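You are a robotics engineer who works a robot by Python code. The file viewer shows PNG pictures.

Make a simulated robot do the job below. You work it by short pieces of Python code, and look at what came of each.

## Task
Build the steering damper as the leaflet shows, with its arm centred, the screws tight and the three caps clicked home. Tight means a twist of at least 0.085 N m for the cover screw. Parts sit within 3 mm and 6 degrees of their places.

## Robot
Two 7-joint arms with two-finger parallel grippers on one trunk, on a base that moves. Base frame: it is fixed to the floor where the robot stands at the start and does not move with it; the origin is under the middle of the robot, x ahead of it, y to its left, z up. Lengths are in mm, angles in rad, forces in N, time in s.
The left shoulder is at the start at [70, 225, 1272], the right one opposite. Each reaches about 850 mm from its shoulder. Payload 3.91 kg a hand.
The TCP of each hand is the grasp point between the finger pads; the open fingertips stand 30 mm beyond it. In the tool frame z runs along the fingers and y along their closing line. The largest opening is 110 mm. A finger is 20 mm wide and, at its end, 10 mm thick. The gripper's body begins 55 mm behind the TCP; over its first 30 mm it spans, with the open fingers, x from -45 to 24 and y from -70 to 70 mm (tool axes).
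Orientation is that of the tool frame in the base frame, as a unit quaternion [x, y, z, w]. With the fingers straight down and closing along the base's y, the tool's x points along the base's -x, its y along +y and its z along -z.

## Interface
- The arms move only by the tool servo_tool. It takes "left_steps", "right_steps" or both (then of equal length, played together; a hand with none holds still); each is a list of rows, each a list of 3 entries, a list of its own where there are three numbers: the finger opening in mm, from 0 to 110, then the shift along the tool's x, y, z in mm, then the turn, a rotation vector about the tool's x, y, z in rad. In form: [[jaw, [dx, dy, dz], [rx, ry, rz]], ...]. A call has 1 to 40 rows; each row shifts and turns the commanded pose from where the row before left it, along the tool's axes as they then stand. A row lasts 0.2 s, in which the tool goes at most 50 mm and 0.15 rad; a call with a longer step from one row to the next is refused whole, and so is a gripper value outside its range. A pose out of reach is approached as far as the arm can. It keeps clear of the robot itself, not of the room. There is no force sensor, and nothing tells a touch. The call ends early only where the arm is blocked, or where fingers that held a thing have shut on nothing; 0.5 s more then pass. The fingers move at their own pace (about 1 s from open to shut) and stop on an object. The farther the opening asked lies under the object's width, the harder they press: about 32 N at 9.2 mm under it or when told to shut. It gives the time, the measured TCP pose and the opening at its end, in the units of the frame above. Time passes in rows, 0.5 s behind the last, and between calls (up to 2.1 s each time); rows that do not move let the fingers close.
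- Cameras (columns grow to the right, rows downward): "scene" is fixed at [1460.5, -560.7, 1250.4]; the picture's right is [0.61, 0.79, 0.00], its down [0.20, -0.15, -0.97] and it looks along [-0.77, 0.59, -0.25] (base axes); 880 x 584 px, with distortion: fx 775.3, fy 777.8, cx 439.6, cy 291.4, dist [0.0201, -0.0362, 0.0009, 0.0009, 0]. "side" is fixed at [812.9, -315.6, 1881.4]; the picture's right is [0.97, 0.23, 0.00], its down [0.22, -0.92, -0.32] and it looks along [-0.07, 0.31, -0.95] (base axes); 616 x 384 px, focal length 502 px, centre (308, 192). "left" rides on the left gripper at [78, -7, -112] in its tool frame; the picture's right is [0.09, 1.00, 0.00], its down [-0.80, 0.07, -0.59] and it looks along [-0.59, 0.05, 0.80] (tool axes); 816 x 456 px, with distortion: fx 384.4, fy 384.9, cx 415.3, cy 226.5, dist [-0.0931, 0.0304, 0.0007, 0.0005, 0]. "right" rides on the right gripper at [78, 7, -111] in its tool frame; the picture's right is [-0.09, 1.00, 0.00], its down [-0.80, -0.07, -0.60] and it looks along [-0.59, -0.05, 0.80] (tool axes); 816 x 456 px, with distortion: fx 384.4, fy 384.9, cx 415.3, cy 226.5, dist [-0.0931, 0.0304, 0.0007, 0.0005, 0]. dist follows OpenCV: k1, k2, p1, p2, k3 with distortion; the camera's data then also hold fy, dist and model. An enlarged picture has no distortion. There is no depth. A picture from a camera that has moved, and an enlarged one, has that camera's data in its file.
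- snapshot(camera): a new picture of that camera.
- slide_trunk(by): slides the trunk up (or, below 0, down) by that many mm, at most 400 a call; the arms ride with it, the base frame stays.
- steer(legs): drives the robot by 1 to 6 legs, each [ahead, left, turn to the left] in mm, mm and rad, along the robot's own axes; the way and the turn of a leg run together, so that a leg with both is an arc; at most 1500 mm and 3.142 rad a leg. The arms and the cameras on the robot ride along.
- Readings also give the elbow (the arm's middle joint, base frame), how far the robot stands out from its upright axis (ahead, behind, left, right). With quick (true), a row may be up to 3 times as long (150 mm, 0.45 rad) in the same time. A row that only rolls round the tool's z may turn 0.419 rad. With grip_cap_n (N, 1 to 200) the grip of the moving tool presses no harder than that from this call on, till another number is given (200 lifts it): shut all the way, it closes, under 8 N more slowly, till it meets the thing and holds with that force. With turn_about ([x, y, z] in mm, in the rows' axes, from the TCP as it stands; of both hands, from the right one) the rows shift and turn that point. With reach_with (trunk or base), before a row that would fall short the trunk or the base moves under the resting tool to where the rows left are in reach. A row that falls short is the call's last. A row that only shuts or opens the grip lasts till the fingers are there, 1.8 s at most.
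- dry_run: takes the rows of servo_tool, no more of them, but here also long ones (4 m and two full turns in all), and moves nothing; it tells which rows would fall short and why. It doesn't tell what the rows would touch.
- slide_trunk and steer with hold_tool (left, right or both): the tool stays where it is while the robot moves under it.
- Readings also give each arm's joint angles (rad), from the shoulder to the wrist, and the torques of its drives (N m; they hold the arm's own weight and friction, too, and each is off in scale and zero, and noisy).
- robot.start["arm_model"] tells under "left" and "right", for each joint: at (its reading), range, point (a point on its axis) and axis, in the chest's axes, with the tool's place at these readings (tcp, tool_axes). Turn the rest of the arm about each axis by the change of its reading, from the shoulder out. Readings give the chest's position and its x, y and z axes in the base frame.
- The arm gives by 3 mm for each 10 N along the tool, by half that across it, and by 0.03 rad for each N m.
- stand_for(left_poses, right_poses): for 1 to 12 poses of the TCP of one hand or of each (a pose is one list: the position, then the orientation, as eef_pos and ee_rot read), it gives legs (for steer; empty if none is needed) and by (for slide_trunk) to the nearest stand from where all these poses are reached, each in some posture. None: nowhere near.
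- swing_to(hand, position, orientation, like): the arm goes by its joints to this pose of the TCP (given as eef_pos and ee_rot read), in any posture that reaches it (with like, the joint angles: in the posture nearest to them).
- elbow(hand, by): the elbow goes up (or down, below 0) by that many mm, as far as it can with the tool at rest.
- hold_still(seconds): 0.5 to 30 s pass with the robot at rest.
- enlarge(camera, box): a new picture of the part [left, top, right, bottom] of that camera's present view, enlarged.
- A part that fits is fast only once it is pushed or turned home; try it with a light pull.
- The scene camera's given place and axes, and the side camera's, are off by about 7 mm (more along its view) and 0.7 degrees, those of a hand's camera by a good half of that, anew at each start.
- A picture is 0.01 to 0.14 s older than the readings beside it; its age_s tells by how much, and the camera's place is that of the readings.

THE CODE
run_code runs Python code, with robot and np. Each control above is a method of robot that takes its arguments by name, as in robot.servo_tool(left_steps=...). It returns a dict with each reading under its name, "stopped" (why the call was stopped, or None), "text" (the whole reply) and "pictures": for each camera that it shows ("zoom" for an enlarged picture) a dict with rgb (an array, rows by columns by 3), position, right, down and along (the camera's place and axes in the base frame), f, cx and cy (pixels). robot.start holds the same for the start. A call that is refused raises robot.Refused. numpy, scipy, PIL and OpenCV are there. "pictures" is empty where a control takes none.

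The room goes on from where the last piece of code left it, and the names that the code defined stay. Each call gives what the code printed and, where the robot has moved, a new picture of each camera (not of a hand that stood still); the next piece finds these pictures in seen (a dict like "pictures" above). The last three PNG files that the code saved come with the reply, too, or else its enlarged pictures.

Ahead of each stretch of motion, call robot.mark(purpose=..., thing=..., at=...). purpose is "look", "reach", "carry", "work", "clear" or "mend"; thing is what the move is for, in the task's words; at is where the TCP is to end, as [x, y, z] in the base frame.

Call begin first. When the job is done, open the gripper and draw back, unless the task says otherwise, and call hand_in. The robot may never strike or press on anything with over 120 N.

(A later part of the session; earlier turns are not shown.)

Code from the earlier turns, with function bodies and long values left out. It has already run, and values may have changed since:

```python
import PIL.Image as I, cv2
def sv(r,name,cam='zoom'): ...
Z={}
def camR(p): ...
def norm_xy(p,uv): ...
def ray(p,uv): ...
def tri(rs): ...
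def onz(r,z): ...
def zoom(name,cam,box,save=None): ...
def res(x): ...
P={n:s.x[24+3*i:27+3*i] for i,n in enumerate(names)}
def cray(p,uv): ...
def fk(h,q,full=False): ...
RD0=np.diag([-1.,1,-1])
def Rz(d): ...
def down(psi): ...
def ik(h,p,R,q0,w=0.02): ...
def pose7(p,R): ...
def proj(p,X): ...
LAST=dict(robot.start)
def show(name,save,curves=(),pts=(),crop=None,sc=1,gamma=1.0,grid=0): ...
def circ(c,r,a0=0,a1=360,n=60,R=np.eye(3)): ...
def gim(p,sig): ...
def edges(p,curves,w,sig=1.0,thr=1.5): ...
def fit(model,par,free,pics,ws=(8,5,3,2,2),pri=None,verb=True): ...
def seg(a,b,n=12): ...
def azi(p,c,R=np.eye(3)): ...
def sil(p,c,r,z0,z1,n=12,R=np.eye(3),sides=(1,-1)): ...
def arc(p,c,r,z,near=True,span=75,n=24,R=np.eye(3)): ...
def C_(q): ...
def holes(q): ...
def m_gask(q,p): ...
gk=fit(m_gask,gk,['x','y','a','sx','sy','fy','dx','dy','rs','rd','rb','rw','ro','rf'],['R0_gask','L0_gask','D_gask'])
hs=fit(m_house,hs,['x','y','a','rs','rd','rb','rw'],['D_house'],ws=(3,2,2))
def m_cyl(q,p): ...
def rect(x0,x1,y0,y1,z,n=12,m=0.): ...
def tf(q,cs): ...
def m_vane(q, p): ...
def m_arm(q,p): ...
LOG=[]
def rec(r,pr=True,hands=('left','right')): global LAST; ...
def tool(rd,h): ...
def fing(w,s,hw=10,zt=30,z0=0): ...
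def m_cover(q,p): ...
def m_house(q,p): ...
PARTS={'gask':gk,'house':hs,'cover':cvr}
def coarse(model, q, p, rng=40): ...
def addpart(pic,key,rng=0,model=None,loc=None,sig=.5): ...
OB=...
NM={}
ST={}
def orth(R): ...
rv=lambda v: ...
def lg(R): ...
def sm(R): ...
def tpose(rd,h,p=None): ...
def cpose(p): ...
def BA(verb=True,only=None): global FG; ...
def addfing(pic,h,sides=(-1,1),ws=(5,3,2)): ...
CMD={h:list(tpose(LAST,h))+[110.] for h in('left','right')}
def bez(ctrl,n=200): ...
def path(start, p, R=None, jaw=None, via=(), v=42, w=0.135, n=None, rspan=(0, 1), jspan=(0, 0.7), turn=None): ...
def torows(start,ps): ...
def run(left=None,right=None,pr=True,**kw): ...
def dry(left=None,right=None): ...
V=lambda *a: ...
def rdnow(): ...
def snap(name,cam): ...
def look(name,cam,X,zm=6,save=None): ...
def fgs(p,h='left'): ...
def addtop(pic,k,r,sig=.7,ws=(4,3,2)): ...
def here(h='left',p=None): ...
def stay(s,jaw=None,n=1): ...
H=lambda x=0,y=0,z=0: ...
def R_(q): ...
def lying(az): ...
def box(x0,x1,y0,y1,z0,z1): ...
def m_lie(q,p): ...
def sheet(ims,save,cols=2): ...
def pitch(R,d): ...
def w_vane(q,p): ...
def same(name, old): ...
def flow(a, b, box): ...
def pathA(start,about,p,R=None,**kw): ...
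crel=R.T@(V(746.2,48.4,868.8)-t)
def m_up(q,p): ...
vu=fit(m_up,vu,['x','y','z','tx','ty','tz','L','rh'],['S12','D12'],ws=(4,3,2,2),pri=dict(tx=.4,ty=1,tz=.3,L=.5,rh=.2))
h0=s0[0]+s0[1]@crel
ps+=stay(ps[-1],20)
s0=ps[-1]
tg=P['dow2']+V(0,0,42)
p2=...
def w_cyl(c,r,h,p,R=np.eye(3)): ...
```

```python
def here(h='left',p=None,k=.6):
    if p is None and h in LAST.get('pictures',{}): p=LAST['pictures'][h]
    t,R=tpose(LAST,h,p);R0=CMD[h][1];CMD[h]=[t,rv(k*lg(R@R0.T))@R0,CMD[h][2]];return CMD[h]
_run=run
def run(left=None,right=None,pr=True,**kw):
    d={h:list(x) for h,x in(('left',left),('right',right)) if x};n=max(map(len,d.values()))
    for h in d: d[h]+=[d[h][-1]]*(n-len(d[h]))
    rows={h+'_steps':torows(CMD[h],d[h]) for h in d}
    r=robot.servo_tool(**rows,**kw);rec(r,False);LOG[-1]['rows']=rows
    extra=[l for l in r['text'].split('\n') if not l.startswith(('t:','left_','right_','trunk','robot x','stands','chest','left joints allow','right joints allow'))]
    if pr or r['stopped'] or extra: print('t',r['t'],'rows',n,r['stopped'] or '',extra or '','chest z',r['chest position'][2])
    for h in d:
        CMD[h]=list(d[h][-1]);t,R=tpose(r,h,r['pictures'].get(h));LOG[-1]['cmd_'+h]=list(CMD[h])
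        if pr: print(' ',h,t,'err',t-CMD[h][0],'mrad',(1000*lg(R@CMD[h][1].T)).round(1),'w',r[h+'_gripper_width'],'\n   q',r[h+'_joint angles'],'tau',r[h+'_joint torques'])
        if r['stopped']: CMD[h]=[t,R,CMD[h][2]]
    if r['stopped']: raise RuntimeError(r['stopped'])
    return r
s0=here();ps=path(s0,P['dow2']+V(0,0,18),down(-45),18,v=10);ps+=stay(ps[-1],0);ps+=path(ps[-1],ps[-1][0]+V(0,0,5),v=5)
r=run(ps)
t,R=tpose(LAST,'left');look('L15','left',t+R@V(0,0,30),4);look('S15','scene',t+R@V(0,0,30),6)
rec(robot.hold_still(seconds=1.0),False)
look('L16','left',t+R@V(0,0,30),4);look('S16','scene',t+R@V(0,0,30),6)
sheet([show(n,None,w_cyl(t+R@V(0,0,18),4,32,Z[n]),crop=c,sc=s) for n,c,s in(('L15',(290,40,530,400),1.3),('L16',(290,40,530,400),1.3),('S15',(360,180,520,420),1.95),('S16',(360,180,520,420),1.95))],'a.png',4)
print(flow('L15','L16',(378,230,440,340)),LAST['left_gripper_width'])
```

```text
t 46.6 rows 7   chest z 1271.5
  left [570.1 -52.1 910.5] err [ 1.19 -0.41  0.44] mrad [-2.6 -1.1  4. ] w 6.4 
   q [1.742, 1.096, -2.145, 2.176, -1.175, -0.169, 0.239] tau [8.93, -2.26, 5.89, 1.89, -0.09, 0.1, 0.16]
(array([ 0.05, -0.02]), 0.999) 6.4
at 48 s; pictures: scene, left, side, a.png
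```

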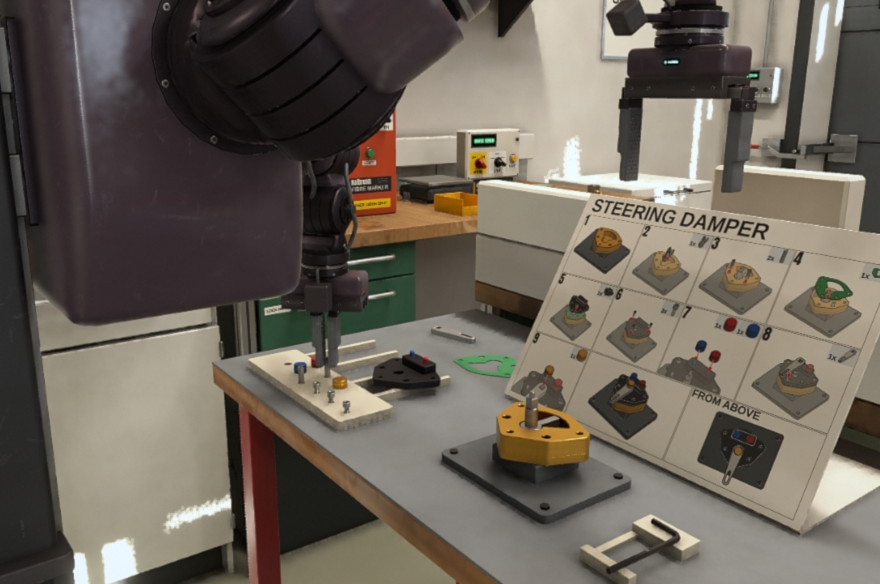

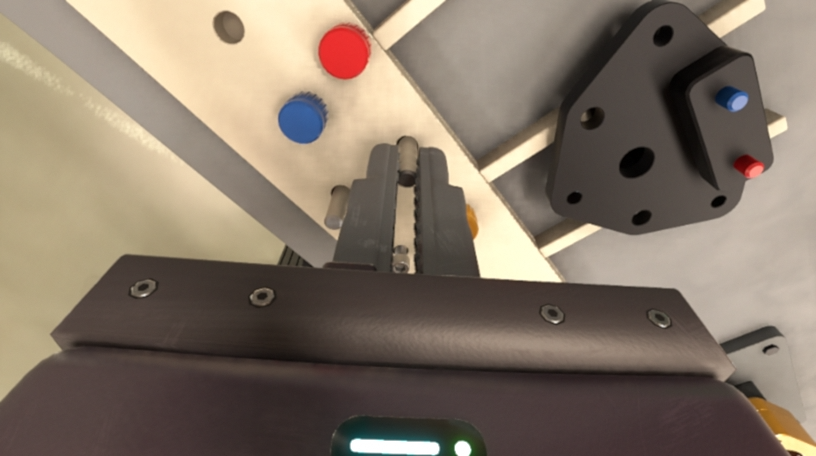

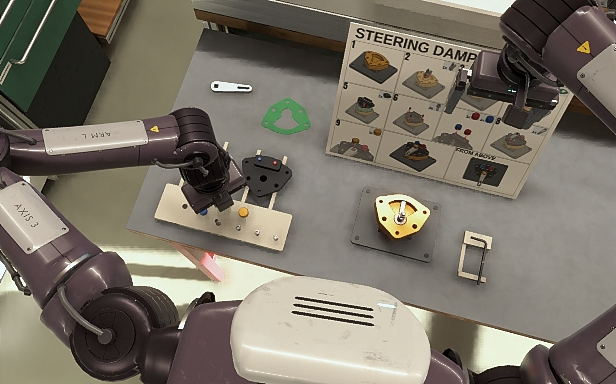

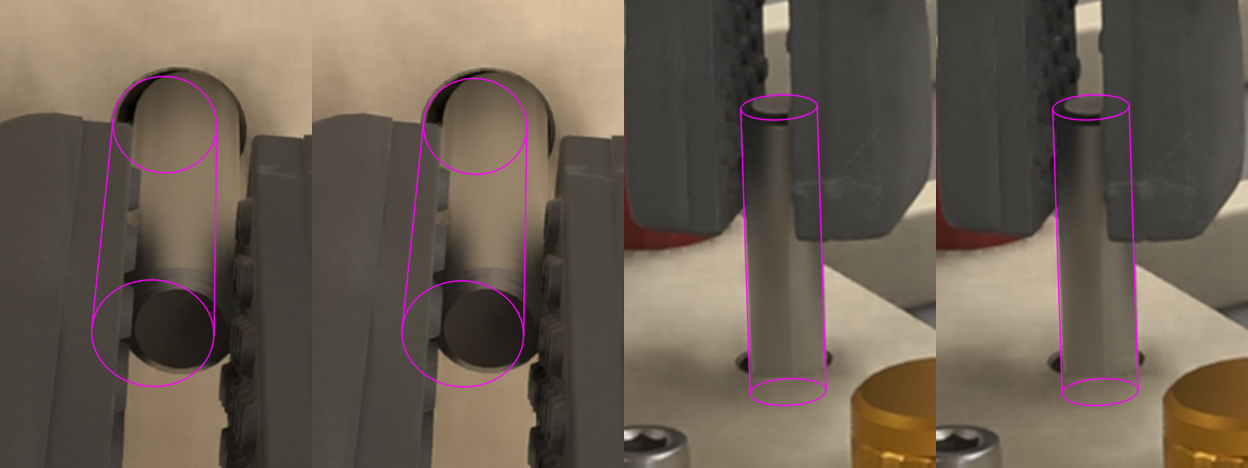

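```python
CG={}
def tpose(rd,h,p=None):
    t,R=tool(rd,h);k=(rd['t'],h)
    if k in ST: d=ST[k]; return t+d[:3],rv(d[3:])@R
    if k not in CG:
        if p is None and rd['t']==LAST['t']: p=robot.snapshot(camera=h)['pictures'][h]
        if p is None: return t,R
        R2=orth(camR(p))@rv(NM[h][3:]).T; R=rv(sm(R2@R.T)*.6)@R; CG[k]=((t+p['position']-R@NM[h][:3])/2,R)
    return CG[k]
HO={k:H(*v) for k,v in holes(hs).items()}
s0=CMD['left'];tg=HO['dR']+V(0,0,50+5)
robot.mark(purpose='carry',thing='dowel pin',at=[float(x) for x in HO['dR']+V(0,0,33)])
ps=path(s0,tg,down(-45),via=[s0[0]+V(0,0,25),s0[0]+V(20,0,45),V(800,-70,975),V(950,-70,978),tg+V(0,-3,15)],v=35);ps+=stay(ps[-1],n=2)
print(min(np.linalg.norm(p[0][:2]-H()[:2]) for p in ps))
r=run(ps)
t,R=tpose(LAST,'left');look('L17','left',t+R@V(0,0,35),4);look('S17','scene',H(0,0,10),6);look('L17w','left',H(),1.6)
sheet([show(n,None,w_cyl(t+R@V(0,0,18),4,32,Z[n])+m_house(hs,0),crop=c,sc=s) for n,c,s in(('L17',(250,0,570,453),1.1),('S17',(420,160,720,460),1.7),('L17w',None,1))],'a.png',3)
```

```text
32.015621187164264
t 52.2 rows 19   chest z 1272.7
  left [964.14 -17.7  962.77] err [ 3.11  0.06 -0.94] mrad [ 0.8 -1.6 -1.1] w 6.4 
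   q [1.77, -0.239, -1.913, 1.447, -1.203, 0.234, 0.906] tau [12.73, 3.71, 6.58, -1.48, -0.22, 0.24, 0.08]
at 52 s; pictures: scene, left, side
```

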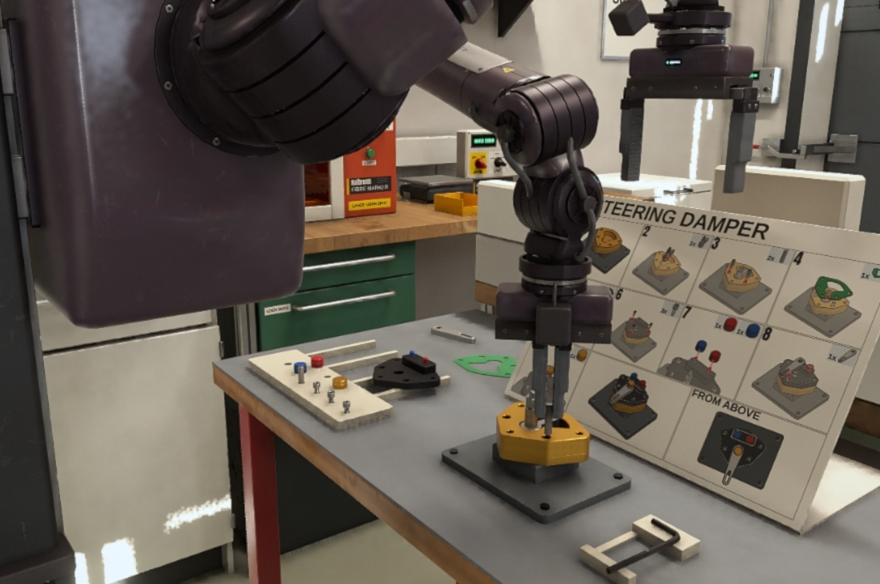

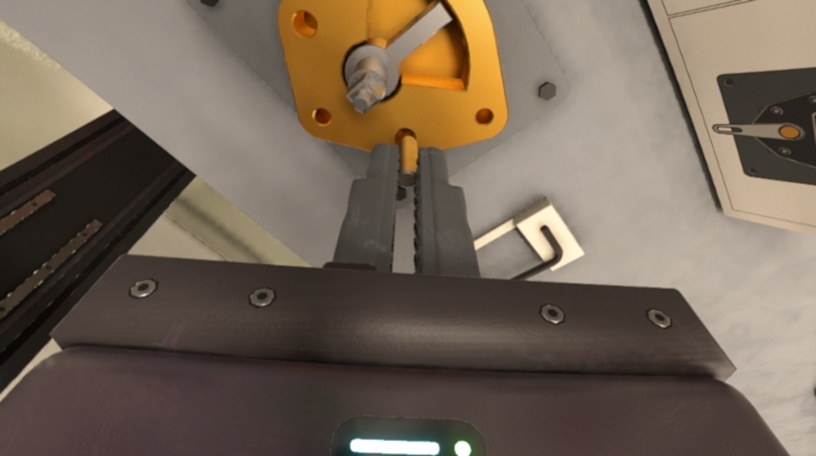

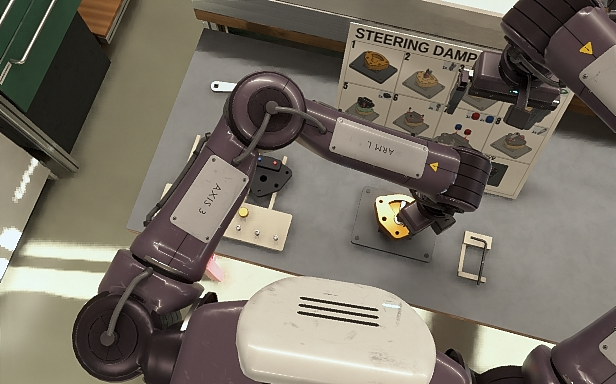

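```python
def sheet(ims,save,cols=9):
    rows=[ims[i:i+cols] for i in range(0,len(ims),cols)];W=max(sum(i.shape[1]+4 for i in r) for r in rows);o=np.zeros((sum(max(i.shape[0] for i in r) for r in rows),W,3),np.uint8);y=0
    for r in rows:
        x=0
        for i in r: o[y:y+i.shape[0],x:x+i.shape[1]]=i;x+=i.shape[1]+4
        y+=max(i.shape[0] for i in r)
    if W>1800: o=cv2.resize(o,None,fx=1800/W,fy=1800/W,interpolation=cv2.INTER_AREA)
    I.fromarray(o).save(save)
def addholes(pic,key,names,sig=.5,rng=12,verb=False):
    # each hole's rim fitted on its own, after a common coarse shift
    p=Z[pic];q0=PARTS[key];hl=dict(holes(q0),C=(0,0,0));rad=lambda k:q0['rb'] if k=='C' else q0['rd'] if k[0]=='d' else q0['rs']
    m=lambda q,p:tf(q,[circ(hl[k],rad(k),n=40) for k in names])
    q=coarse(m,q0,p,rng);OB[:]=[o for o in OB if not(o[0]==pic and o[2]==key)]
    for k in names:
        q2=fit(lambda q,p:tf(q,[circ(hl[k],q['r'],n=60)]),dict(q,r=rad(k)),['x','y','r'],[p],ws=(2,2,1.5),verb=False)
        if verb: print(k,C_(q2)-C_(q0),round(q2['r'],2))
        OB.append((pic,'part',key,np.array(hl[k],float),proj(p,tf(q2,[hl[k]])[0])[0],sig))
addholes('L17w','house',['dL','F','R'],verb=True)
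addfing('S17','left',sides=(-1,1))
OB[:]=[o for o in OB if o[0]!='S3_vane']
BA()
t,R=tpose(LAST,'left');HO={k:H(*v) for k,v in holes(hs).items()};print(t-HO['dR'])
sheet([show(n,None,w_cyl(t+R@V(0,0,18),4,32,Z[n])+m_house(hs,0)+fgs(Z[n]),crop=c,sc=s) for n,c,s in(('L17',(250,0,570,453),1.1),('S17',(420,160,720,460),1.7),('L17w',(200,0,700,453),1.1))],'a.png',3)
```

```text
dL [0.48 0.91 0.  ] 4.76
F [0.44 1.02 0.  ] 3.6
R [0.18 0.76 0.  ] 3.81
[('L17w', 2.6), ('S17', 48.0)]
(52.2, 'left') [ 1.86 -1.31 -1.36] [-1.1   0.43 -0.6 ]
scene [11.76 -0.56 -9.85] [ 0.16  0.34 -0.28]
side [-1.12 -1.64  2.91] [-0.12  0.11  0.09]
left [  74.17   -3.63 -109.81] [-0.18  0.11 -0.08]
right [  79.92   10.06 -106.51] [ 0.22  0.13 -0.07]
FG [ 9.92  1.26 29.94] {'gask': array([643.22, 195.88, 852.47, 190.29]), 'house': array([930.33,  -8.32, 909.29,  -1.51]), 'cover': array([636.19,  24.61, 872.79,  -1.54])}
[ 3.25 -1.38 52.15]
at 52 s; pictures: a.png
```

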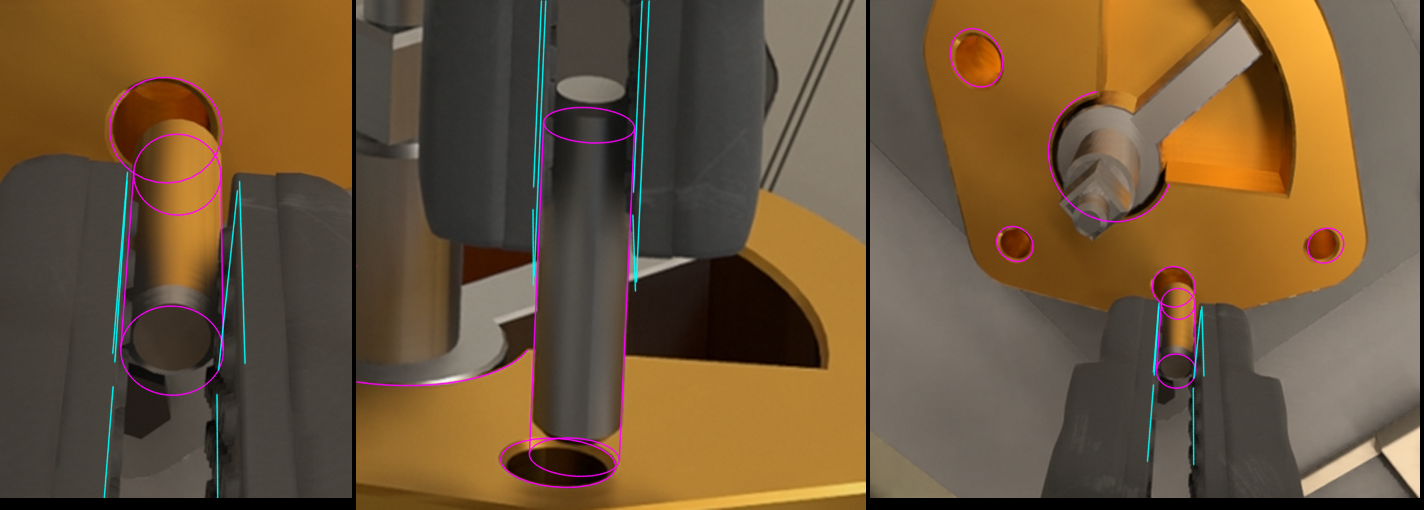

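```python
OB[:]=[o for o in OB if o[0] not in('S17','L17w')];ST.pop((52.2,'left'));BA(False)
def rings(key,k):
    q=PARTS[key];c=V(*dict(holes(q),C=(0,0,0))[k]);r=q['rb'] if k=='C' else q['rd'] if k[0]=='d' else q['rs']
    return [circ(c,r,n=50)]+([circ(c-[0,0,.8],r-.8,n=50)] if key=='house' else []),c
def locate(tag,key,names,cam='left',rng=22,pr=True):
    ims=[]
    for k in names:
        cs,c=rings(key,k);q0=PARTS[key];pic='%s_%s'%(tag,k);p=look(pic,cam,tf(q0,[c])[0],4);m=lambda q,p:tf(q,cs)
        q=fit(m,coarse(m,q0,p,rng),['x','y'],[p],ws=(2.5,2,1.5),verb=False)
        if pr: print(k,(C_(q)-C_(q0))[:2],end=' ')
        uv=proj(p,tf(q,[c])[0])[0];OB[:]=[o for o in OB if o[0]!=pic];OB.append((pic,'part',key,c,uv,.8))
        u,v=np.clip(uv,75,[741,378]).astype(int);ims.append(show(p,None,m(q,p),crop=(u-75,v-75,u+75,v+75),gamma=.7))
    BA(pr,only=LAST['t']);return ims
ims=locate('L17','house',['dL','F','R'])
BA()
t,R=tpose(LAST,'left');HO={k:H(*v) for k,v in holes(hs).items()};print(t-HO['dR'])
def m_dow(q,p):   # origin: lower end
    c=C_(q);R=R_(q);L=q['L'];r=q['r']
    if p['cam']=='scene': return sil(p,c,r,1.5,15,R=R)+[circ(c+R@[0,0,L],r-1,R=R),arc(p,c,r,1,True,70,R=R)]
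    return sil(p,c,r,1.5,9,R=R)+[circ(c+R@[0,0,L],r-1,R=R),arc(p,c,r,1,True,70,R=R)]
def fitdow(pics,z=48.5):
    t,R=tpose(LAST,'left');c=t+R@V(.5,0,z);q=dict(x=c[0],y=c[1],z=c[2],B=R@RD0,tx=0,ty=0,L=32,r=3.9)
    q=fit(m_dow,q,['x','y','z','tx','ty','L','r'],pics,ws=(8,5,3,2,2),pri=dict(L=.3,r=.1));print('in tool',R.T@(C_(q)-t),'tilt mrad',1000*R_(q)[:2,2]);return q
dq=fitdow(['L17','S17']);print(C_(dq)-HO['dR'])
sheet([show(n,None,m_dow(dq,Z[n])+m_house(hs,0)+fgs(Z[n]),crop=c,sc=s) for n,c,s in(('L17',(250,0,570,453),1.1),('S17',(420,160,720,460),1.7))]+[np.vstack(ims)],'a.png',3)
```

```text
dL [0.8  0.32] F [0.59 0.26] R [0.3  0.25] []
(52.2, 'left') [ 0.99 -0.64  0.55] [-0.83 -0.5  -1.18]
[('S_lhand', 1.4)]
(52.2, 'left') [ 1.09 -0.54  0.33] [-0.58 -0.26 -0.97]
scene [ 10.94   1.36 -10.42] [ 0.23  0.38 -0.25]
side [-0.86 -1.08  3.19] [-0.11  0.09  0.15]
left [  73.77   -3.4  -109.09] [-0.15  0.09 -0.01]
right [  79.72   10.01 -106.26] [ 0.21  0.17 -0.02]
FG [ 9.86  1.1  29.92] {'gask': array([643.29, 195.75, 851.92, 190.23]), 'house': array([930.36,  -8.67, 908.36,  -1.55]), 'cover': array([636.12,  24.47, 872.2 ,  -1.6 ])}
[ 2.46 -0.23 54.77]
{'x': np.float64(962.71), 'y': np.float64(-16.85), 'z': np.float64(911.85), 'tx': 0.7, 'ty': 0.54, 'L': 33.12, 'r': 4.02} med 0.23 n 247 / 266
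in tool [ 1.24 -0.07 51.28] tilt mrad [  8.43 -13.56]
[1.59 0.66 3.5 ]
at 52 s; pictures: a.png
```

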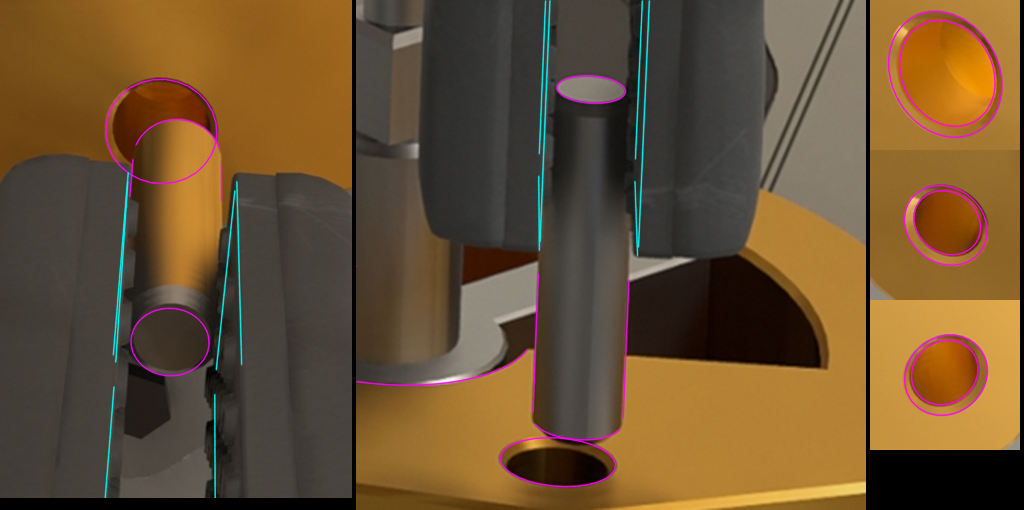

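```python
def nudge(d,rot=(0,0,0),about=(0,0,0),h='left',n=2,settle=2,jaw=None,s0=None,v=8):
    s0=s0 or CMD[h];ps=pathA(s0,about,s0[0]+s0[1]@np.asarray(about,float)+d,rv(rot)@s0[1],n=n,v=v,jaw=jaw);return ps+stay(ps[-1],n=settle)
r=run(nudge(V(-1.59,-.66,-2.7),(-.009,-.006,0),(1.2,0,51.3)))
def measdow(tag,names,hole):
    t,R=tpose(LAST,'left');look('L'+tag,'left',t+R@V(0,0,35),4);look('S'+tag,'scene',HO[hole]+V(0,0,10),6)
    locate('L'+tag,'house',names);q=fitdow(['L'+tag,'S'+tag]);print('end - hole',C_(q)-HO[hole])
    sheet([show(n,None,m_dow(q,Z[n])+m_house(hs,0),crop=c,sc=s) for n,c,s in(('L'+tag,(290,30,530,390),1),('S'+tag,(340,130,540,400),1.33))],'a.png',3);return q
def fitdow(pics,z=51.2):
    t,R=tpose(LAST,'left');c=t+R@V(.7,0,z);q=dict(x=c[0],y=c[1],z=c[2],B=R@RD0,tx=0,ty=0,L=33,r=4)
    q=fit(m_dow,q,['x','y','z','tx','ty'],pics,ws=(10,8,5,3,2,2),verb=False);print('in tool',R.T@(C_(q)-t),'tilt mrad',1000*R_(q)[:2,2]);return q
dq=measdow('18',['dL','F','R'],'dR')
```

```text
t 53.3 rows 4   chest z 1272.7
  left [961.43 -17.96 960.22] err [ 2.29 -0.01 -0.81] mrad [ 4.5 -1.  -1.1] w 6.4 
   q [1.763, -0.229, -1.916, 1.454, -1.196, 0.23, 0.904] tau [12.97, 3.76, 6.68, -1.57, -0.21, 0.04, 0.15]
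dL [-0.27  0.59] F [-0.39  0.39] R [-0.47  0.61] [('L18_F', 1.4)]
(53.3, 'left') [ 0.44 -0.07  0.04] [ 0.19 -0.68 -1.  ]
in tool [ 1.35 -0.07 51.15] tilt mrad [-2.27  2.38]
end - hole [-0.01 -0.29  0.83]
at 53 s; pictures: scene, side, a.png
```

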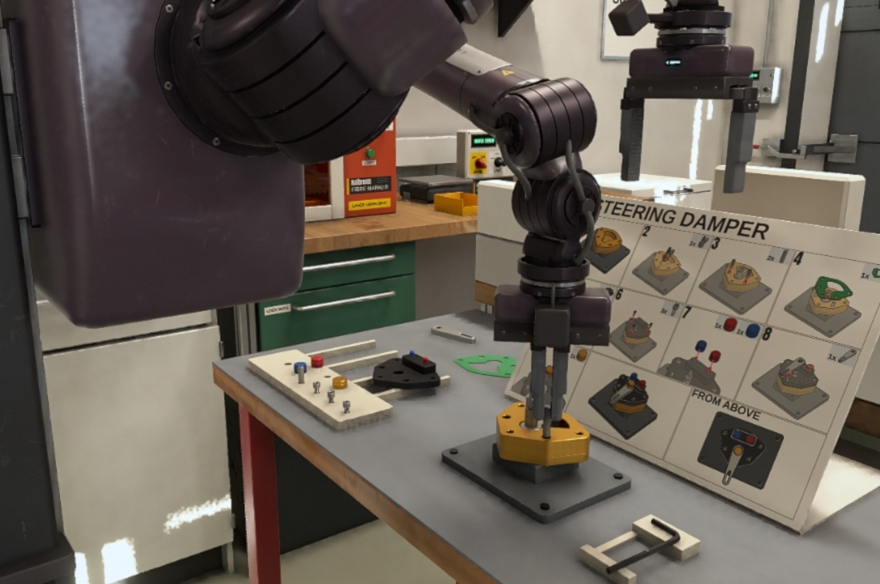

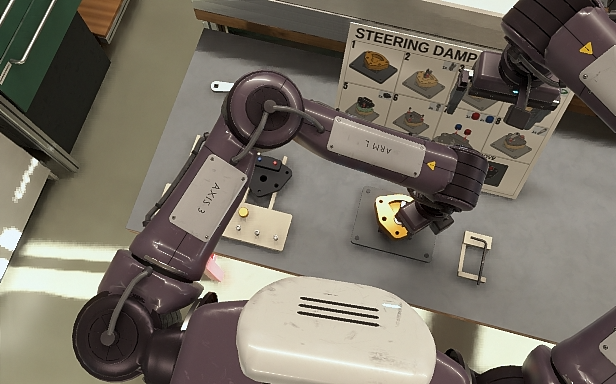

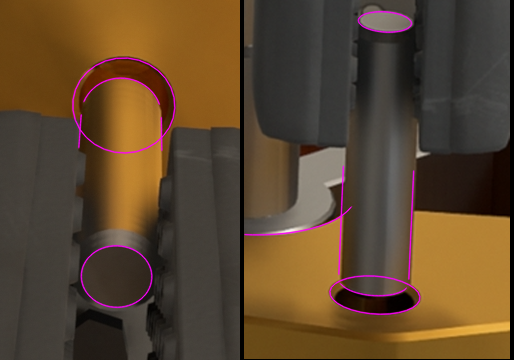

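```python
robot.mark(purpose='work',thing='dowel pin',at=[float(x) for x in HO['dR']+V(0,0,34)])
r=run(nudge(V(0,.25,-19.5),v=5,settle=1))
def seated(tag,names,hole):
    t,R=tpose(LAST,'left');look('L'+tag,'left',t+R@V(0,0,30),4);look('S'+tag,'scene',HO[hole]+V(0,0,10),6);locate('L'+tag,'house',names,pr=False)
    t,R=tpose(LAST,'left');c=t+R@V(.9,0,18.2);m=lambda q,p:[circ(C_(q),3)]
    q=fit(m,dict(x=c[0],y=c[1],z=c[2]),['x','y','z'],['L'+tag,'S'+tag],ws=(5,3,2),verb=False);print('top - hole',C_(q)-HO[hole],'in tool',R.T@(C_(q)-t),'tcp-cmd',t-CMD['left'][0])
    sheet([show(n,None,m(q,0)+m_house(hs,0),crop=c,sc=s) for n,c,s in(('L'+tag,(290,30,530,390),1),('S'+tag,(340,130,540,400),1.33))],'a.png',3)
seated('19',['F','R'],'dR')
```

```text
t 54.7 rows 7   chest z 1272.7
  left [960.87 -17.65 941.13] err [ 1.74  0.05 -0.39] mrad [ 4.1 -1.2 -1.6] w 6.4 
   q [1.726, -0.239, -1.946, 1.436, -1.171, 0.202, 0.897] tau [12.71, 2.08, 6.21, -1.11, -0.28, 0.24, 0.12]
top - hole [-0.57 -0.09 15.  ] in tool [ 1.34 -0.05 17.87] tcp-cmd [ 2.28 -0.72 -0.28]
at 55 s; pictures: scene, left, side, a.png
```

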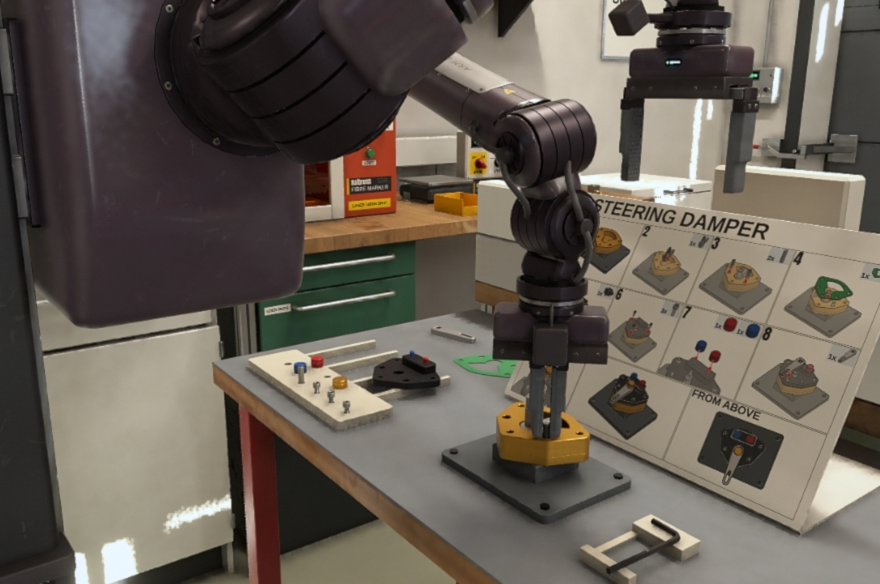

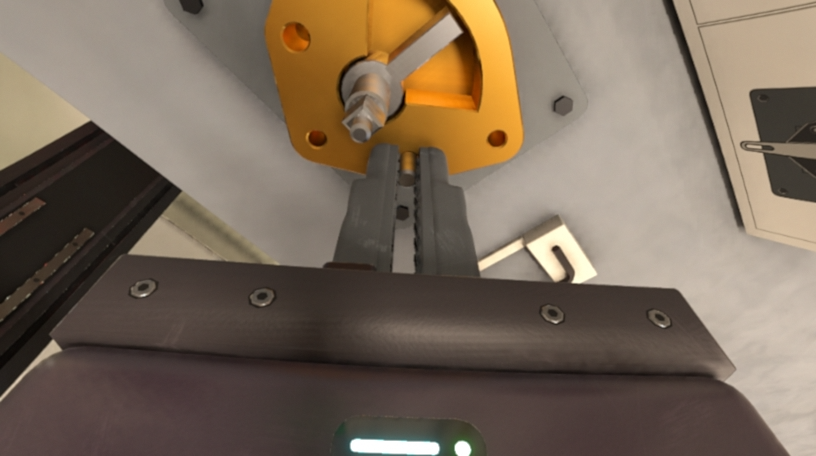

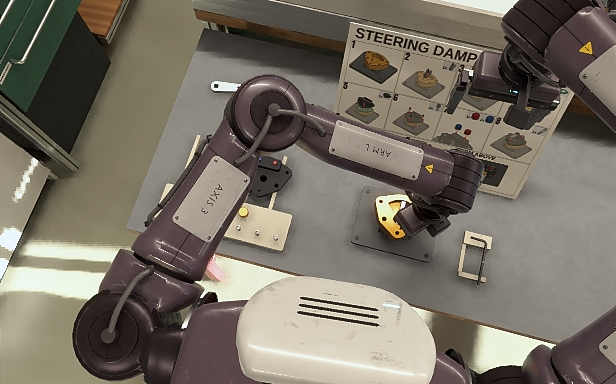

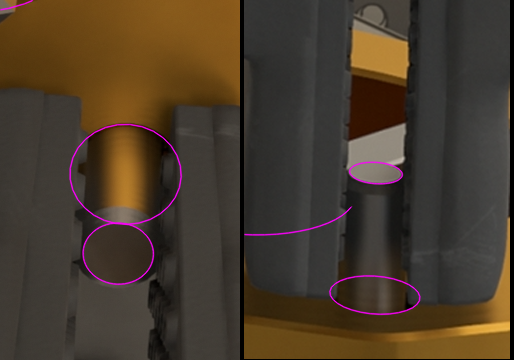

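```python
ps=nudge(V(.3,0,-1.5),n=1,settle=1);ps+=stay(ps[-1],18);run(ps)
CMD['left'][0]=CMD['left'][0]+V(1.2,-.2,0);CMD['left'][1]=rv([.002,-.001,0])@CMD['left'][1]
robot.mark(purpose='reach',thing='second dowel pin',at=[float(x) for x in P['dow1']+V(0,0,18)])
s0=CMD['left'];tg=P['dow1']+V(0,0,36)
ps=path(s0,tg,down(-45),20,via=[s0[0]+V(0,0,35),s0[0]+V(0,-4,62),s0[0]+V(-50,-25,62),tg+V(100,0,50),tg+V(0,0,35)],v=42)
print(np.array([p[0] for p in ps])[:6])
r=run(ps+stay(ps[-1]))
look('L20','left',P['dow1'],3);look('S20','scene',P['dow1'],6);look('S20h','scene',H(0,0,10),6)
sheet([show(n,None,w_cyl(P['dow1'],4,24,Z[n])+fgs(Z[n]),crop=c,sc=s) for n,c,s in(('L20',(230,50,590,400),1),('S20',(340,190,540,420),1.5))]+[show('S20h',None,w_cyl(HO['dR']+V(0,0,15),4,15,Z['S20h']),crop=(340,200,640,460),sc=1.35)],'a.png',3)
```

```text
t 55.8 rows 3   chest z 1272.6
  left [961.6  -17.43 939.61] err [ 2.17  0.28 -0.42] mrad [ 2.5 -0.7 -1.2] w 17.6 
   q [1.723, -0.239, -1.95, 1.431, -1.169, 0.202, 0.894] tau [12.39, 2.45, 6.43, -1.07, -0.08, 0.06, 0.18]
[[ 960.63  -17.92  946.15]
 [ 960.45  -18.38  964.51]
 [ 954.23  -23.32  993.41]
 [ 918.62  -37.03 1000.38]
 [ 879.64  -47.26  997.27]
 [ 840.42  -56.12  993.11]]
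t 60.0 rows 16   chest z 1271.5
  left [568.15 -91.09 924.48] err [0.32 0.63 1.66] mrad [-3.  -0.4 -1.3] w 20.6 
   q [1.859, 1.178, -2.246, 2.33, -1.196, -0.194, 0.288] tau [7.7, -2.81, 5.34, 2.01, -0.1, 0.06, 0.12]
at 60 s; pictures: scene, left, side, a.png
```

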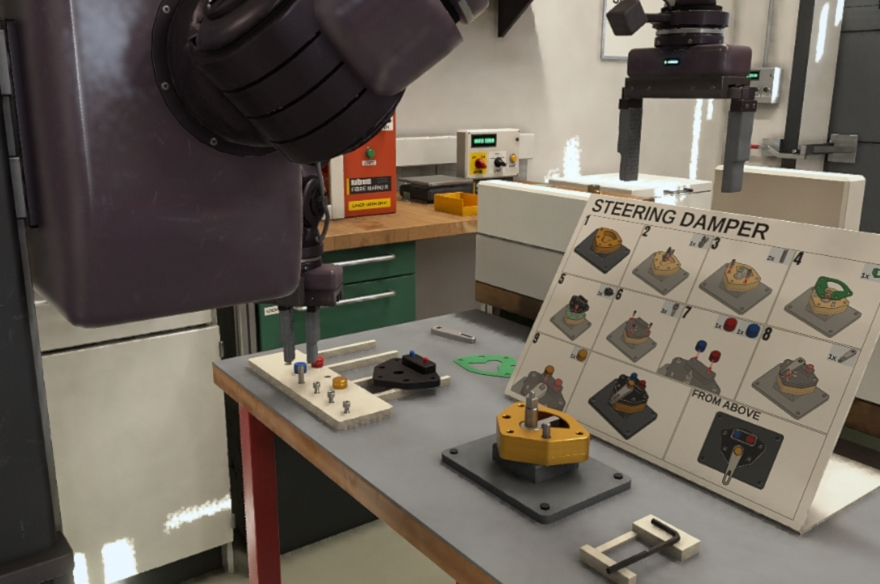

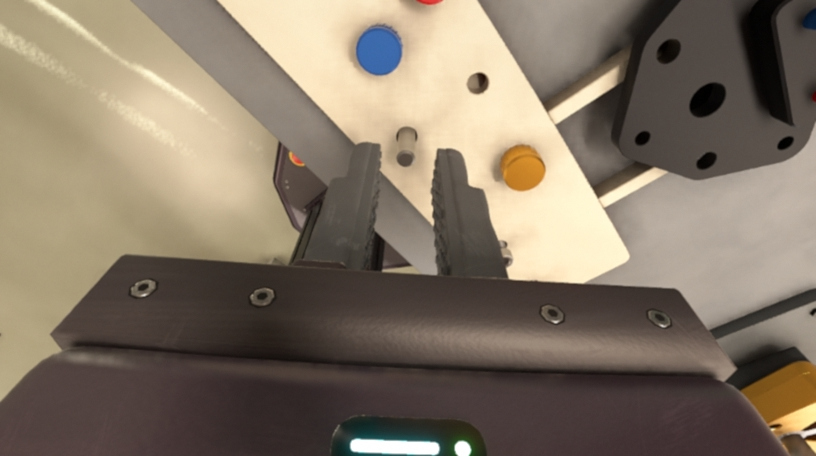

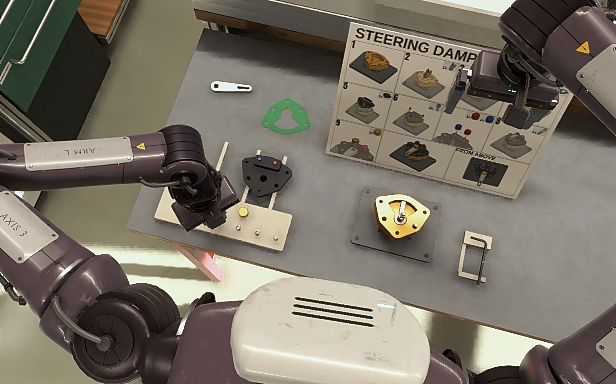

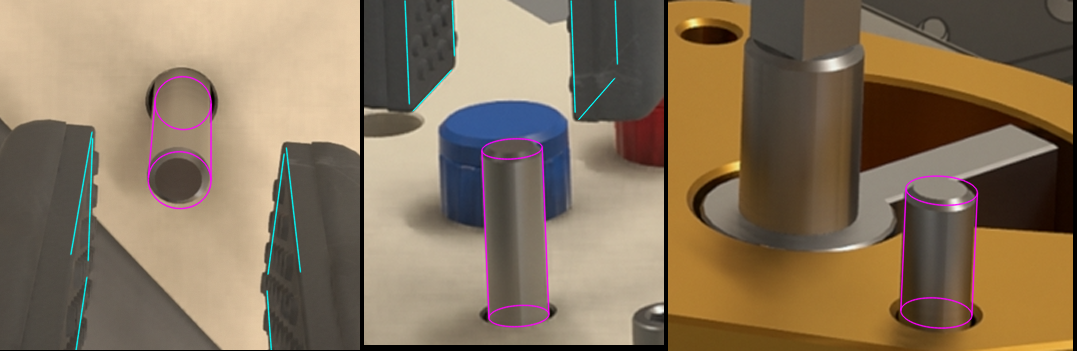

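```python
CMD['left'][0]=CMD['left'][0]+V(.4,.4,.6)
ps=path(CMD['left'],P['dow1']+V(0,0,17.3),down(-45),18,v=10);ps+=stay(ps[-1],0);r=run(ps,pr=False);print(r['left_gripper_width'])
assert 5<r['left_gripper_width']<8.5
robot.mark(purpose='carry',thing='second dowel pin',at=[float(x) for x in HO['dL']+V(0,0,33)])
s0=CMD['left'];tg=HO['dL']+V(-.6,0,51.2+4)
ps=path(s0,tg,down(-45),via=[s0[0]+V(0,0,30),s0[0]+V(5,0,50),V(780,-50,970),tg+V(-5,-2,18)],v=35);ps+=stay(ps[-1],n=2)
r=run(ps)
dq=measdow('21',['L','F'],'dL')
```

```text
6.5
t 65.4 rows 16   chest z 1272.6
  left [899.07 -16.02 963.16] err [ 0.52 -0.19 -0.4 ] mrad [1.6 4.7 0.6] w 6.5 
   q [1.799, -0.042, -1.941, 1.667, -1.176, 0.188, 0.916] tau [12.18, 1.93, 6.28, -1.19, -0.08, 0.04, 0.18]
L [0.01 0.23] F [-0.25  0.2 ] []
(65.4, 'left') [ 1.   -0.06 -0.54] [-0.3   1.02  1.68]
in tool [ 1.22 -0.23 49.32] tilt mrad [11.39  1.37]
end - hole [-1.32  0.43  5.69]
at 65 s; pictures: scene, left, side, a.png
```

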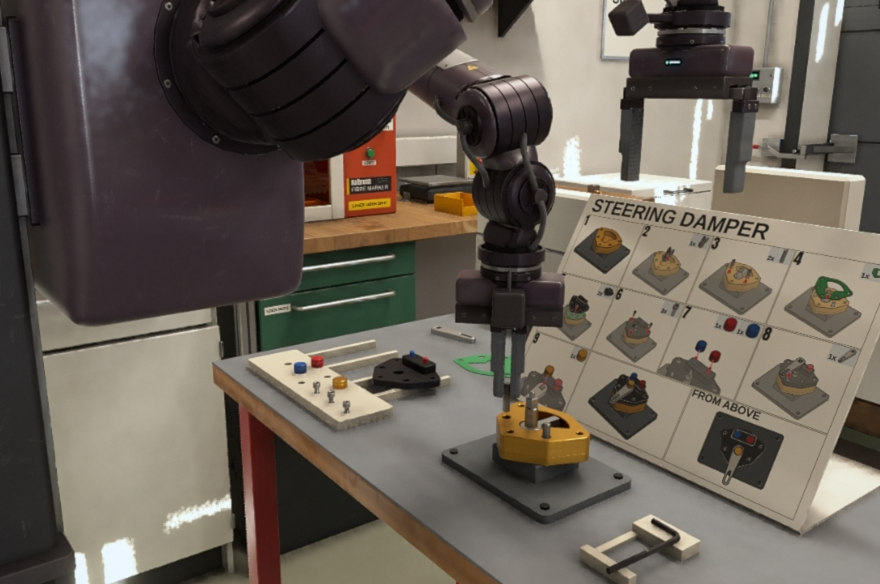

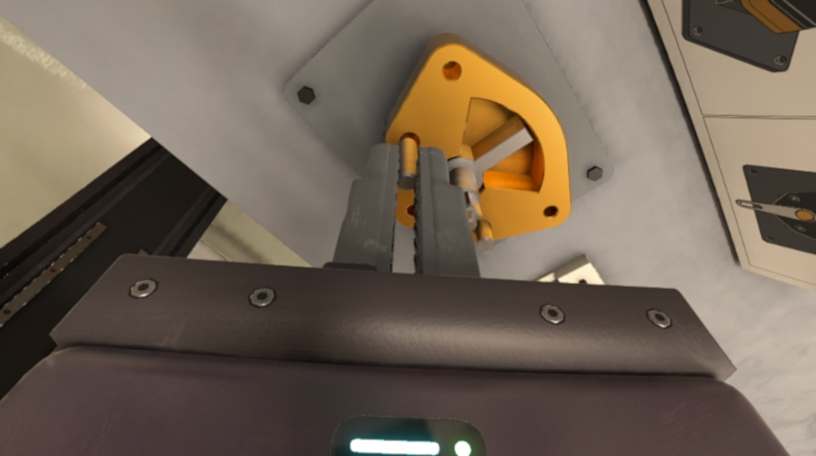

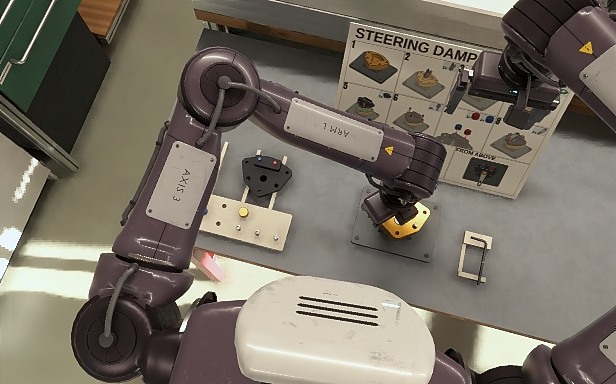

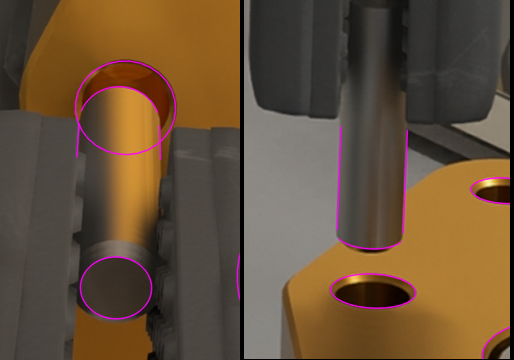

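```python
robot.mark(purpose='work',thing='second dowel pin',at=[float(x) for x in HO['dL']+V(0,0,31.3)])
ps=nudge(V(1.45,-.43,-3.5),(0,-.009,0),(1.2,0,49.3),n=3,settle=0);ps+=nudge(V(.2,0,-21),s0=ps[-1],v=5,settle=1)
r=run(ps)
def seated(tag,names,hole,z=18.2):
    t,R=tpose(LAST,'left');look('L'+tag,'left',t+R@V(0,0,30),4);look('S'+tag,'scene',HO[hole]+V(0,0,10),6);locate('L'+tag,'house',names,pr=False)
    t,R=tpose(LAST,'left');c=t+R@V(.9,0,z);m=lambda q,p:[circ(C_(q),3)]
    q=fit(m,dict(x=c[0],y=c[1],z=c[2]),['x','y','z'],['L'+tag,'S'+tag],ws=(5,3,2),verb=False);print('top - hole',C_(q)-HO[hole],'in tool',R.T@(C_(q)-t),'tcp-cmd',t-CMD['left'][0])
    sheet([show(n,None,m(q,0)+m_house(hs,0),crop=c,sc=s) for n,c,s in(('L'+tag,(290,30,530,390),1),('S'+tag,(340,130,540,400),1.33))],'a.png',3)
seated('22',['L','R'],'dL',16.3)
```

```text
t 67.5 rows 10   chest z 1273.1
  left [900.36 -16.16 939.65] err [0.6  0.1  0.59] mrad [0.6 3.3 1.1] w 6.5 
   q [1.751, -0.054, -1.976, 1.641, -1.141, 0.147, 0.902] tau [11.45, 1.24, 5.66, -1.48, 0.36, -0.18, 0.07]
top - hole [ 0.28 -0.36 14.96] in tool [ 0.95 -0.   16.63] tcp-cmd [ 0.25 -0.6   0.88]
at 68 s; pictures: scene, left, side, a.png
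```

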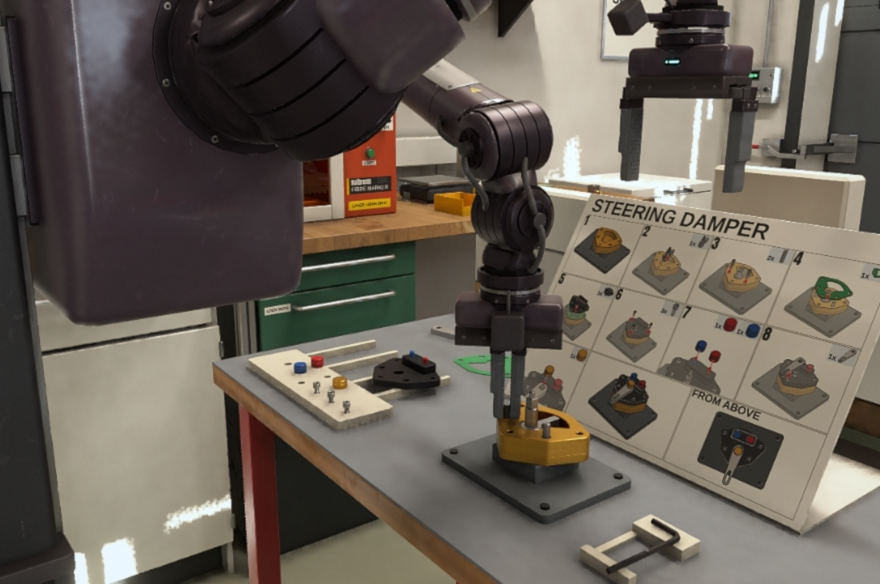

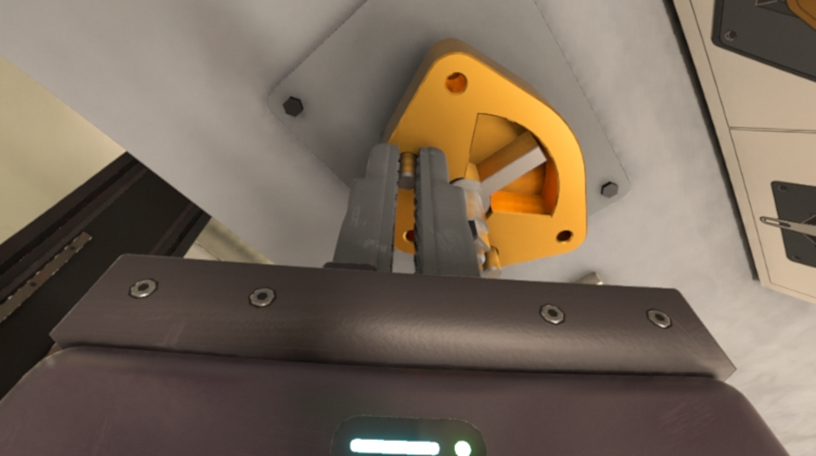

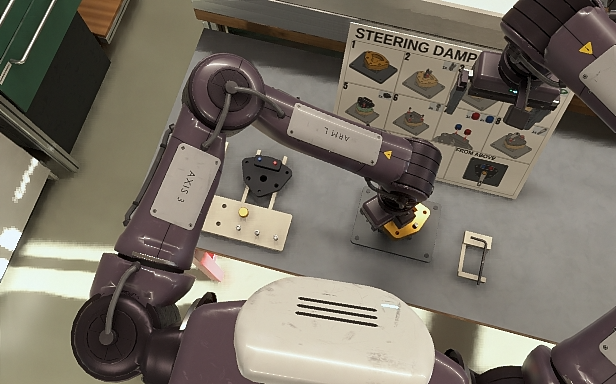

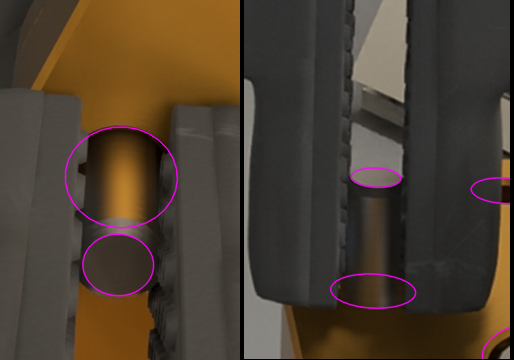

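```python
robot.mark(purpose='clear',thing='second dowel pin',at=[float(x) for x in CMD['left'][0]]);run(stay(CMD['left'],15),pr=False)
CMD['left'][0]=CMD['left'][0]+V(.4,-.1,0)
G=lambda x=0,y=0,z=0:C_(gk)+Rz(gk['a'])@V(x,y,z)
robot.mark(purpose='reach',thing='gasket',at=[float(x) for x in G(0,5.5,29)])
s0=CMD['left'];tg=G(0,5.5,36)
ps=path(s0,tg,down(gk['a']-180),101,via=[s0[0]+V(0,0,30),s0[0]+V(-10,0,55),V(700,60,985),tg+V(0,-10,60)],v=42,jspan=(.25,.8),rspan=(.2,.9))
r=run(ps+stay(ps[-1],n=2))
ims=locate('L23','gask',['R','dR','dL','L'])
look('S23','scene',G(0,5,5),6);look('L23','left',G(0,5,0),1.4)
t,R=tpose(LAST,'left');print('tip mid in gasket',Rz(gk['a']).T@(t+30*R[:,2]-G()),'axis',R[:,2]*1000,'yaw',np.degrees(np.arctan2(-R[1,0],-R[0,0])))
sheet([show(n,None,m_gask(gk,0)+fgs(Z[n]),crop=c,sc=s) for n,c,s in(('L23',None,1),('S23',(120,120,760,420),1.5))],'a.png',1)
```

```text
t 71.6 rows 15   chest z 1272.6
  left [642.29 191.03 887.79] err [-1.98  0.7  -0.13] mrad [-0.1  6.7  4.9] w 101.1 
   q [1.611, 0.339, -2.136, 1.084, -1.091, 0.278, 0.983] tau [17.49, 0.73, 5.39, -1.9, -0.1, 0.06, 0.12]
R [-0.69  0.35] dR [-0.72  0.24] dL [-1.    0.17] L [-1.1   0.35] []
(71.6, 'left') [ 0.53 -1.3  -0.24] [ 0.9  -2.08  1.12]
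tip mid in gasket [1.52 4.85 6.44] axis [  -5.88    0.17 -999.98] yaw 10.505217472221581
at 72 s; pictures: scene, left, side, a.png
```

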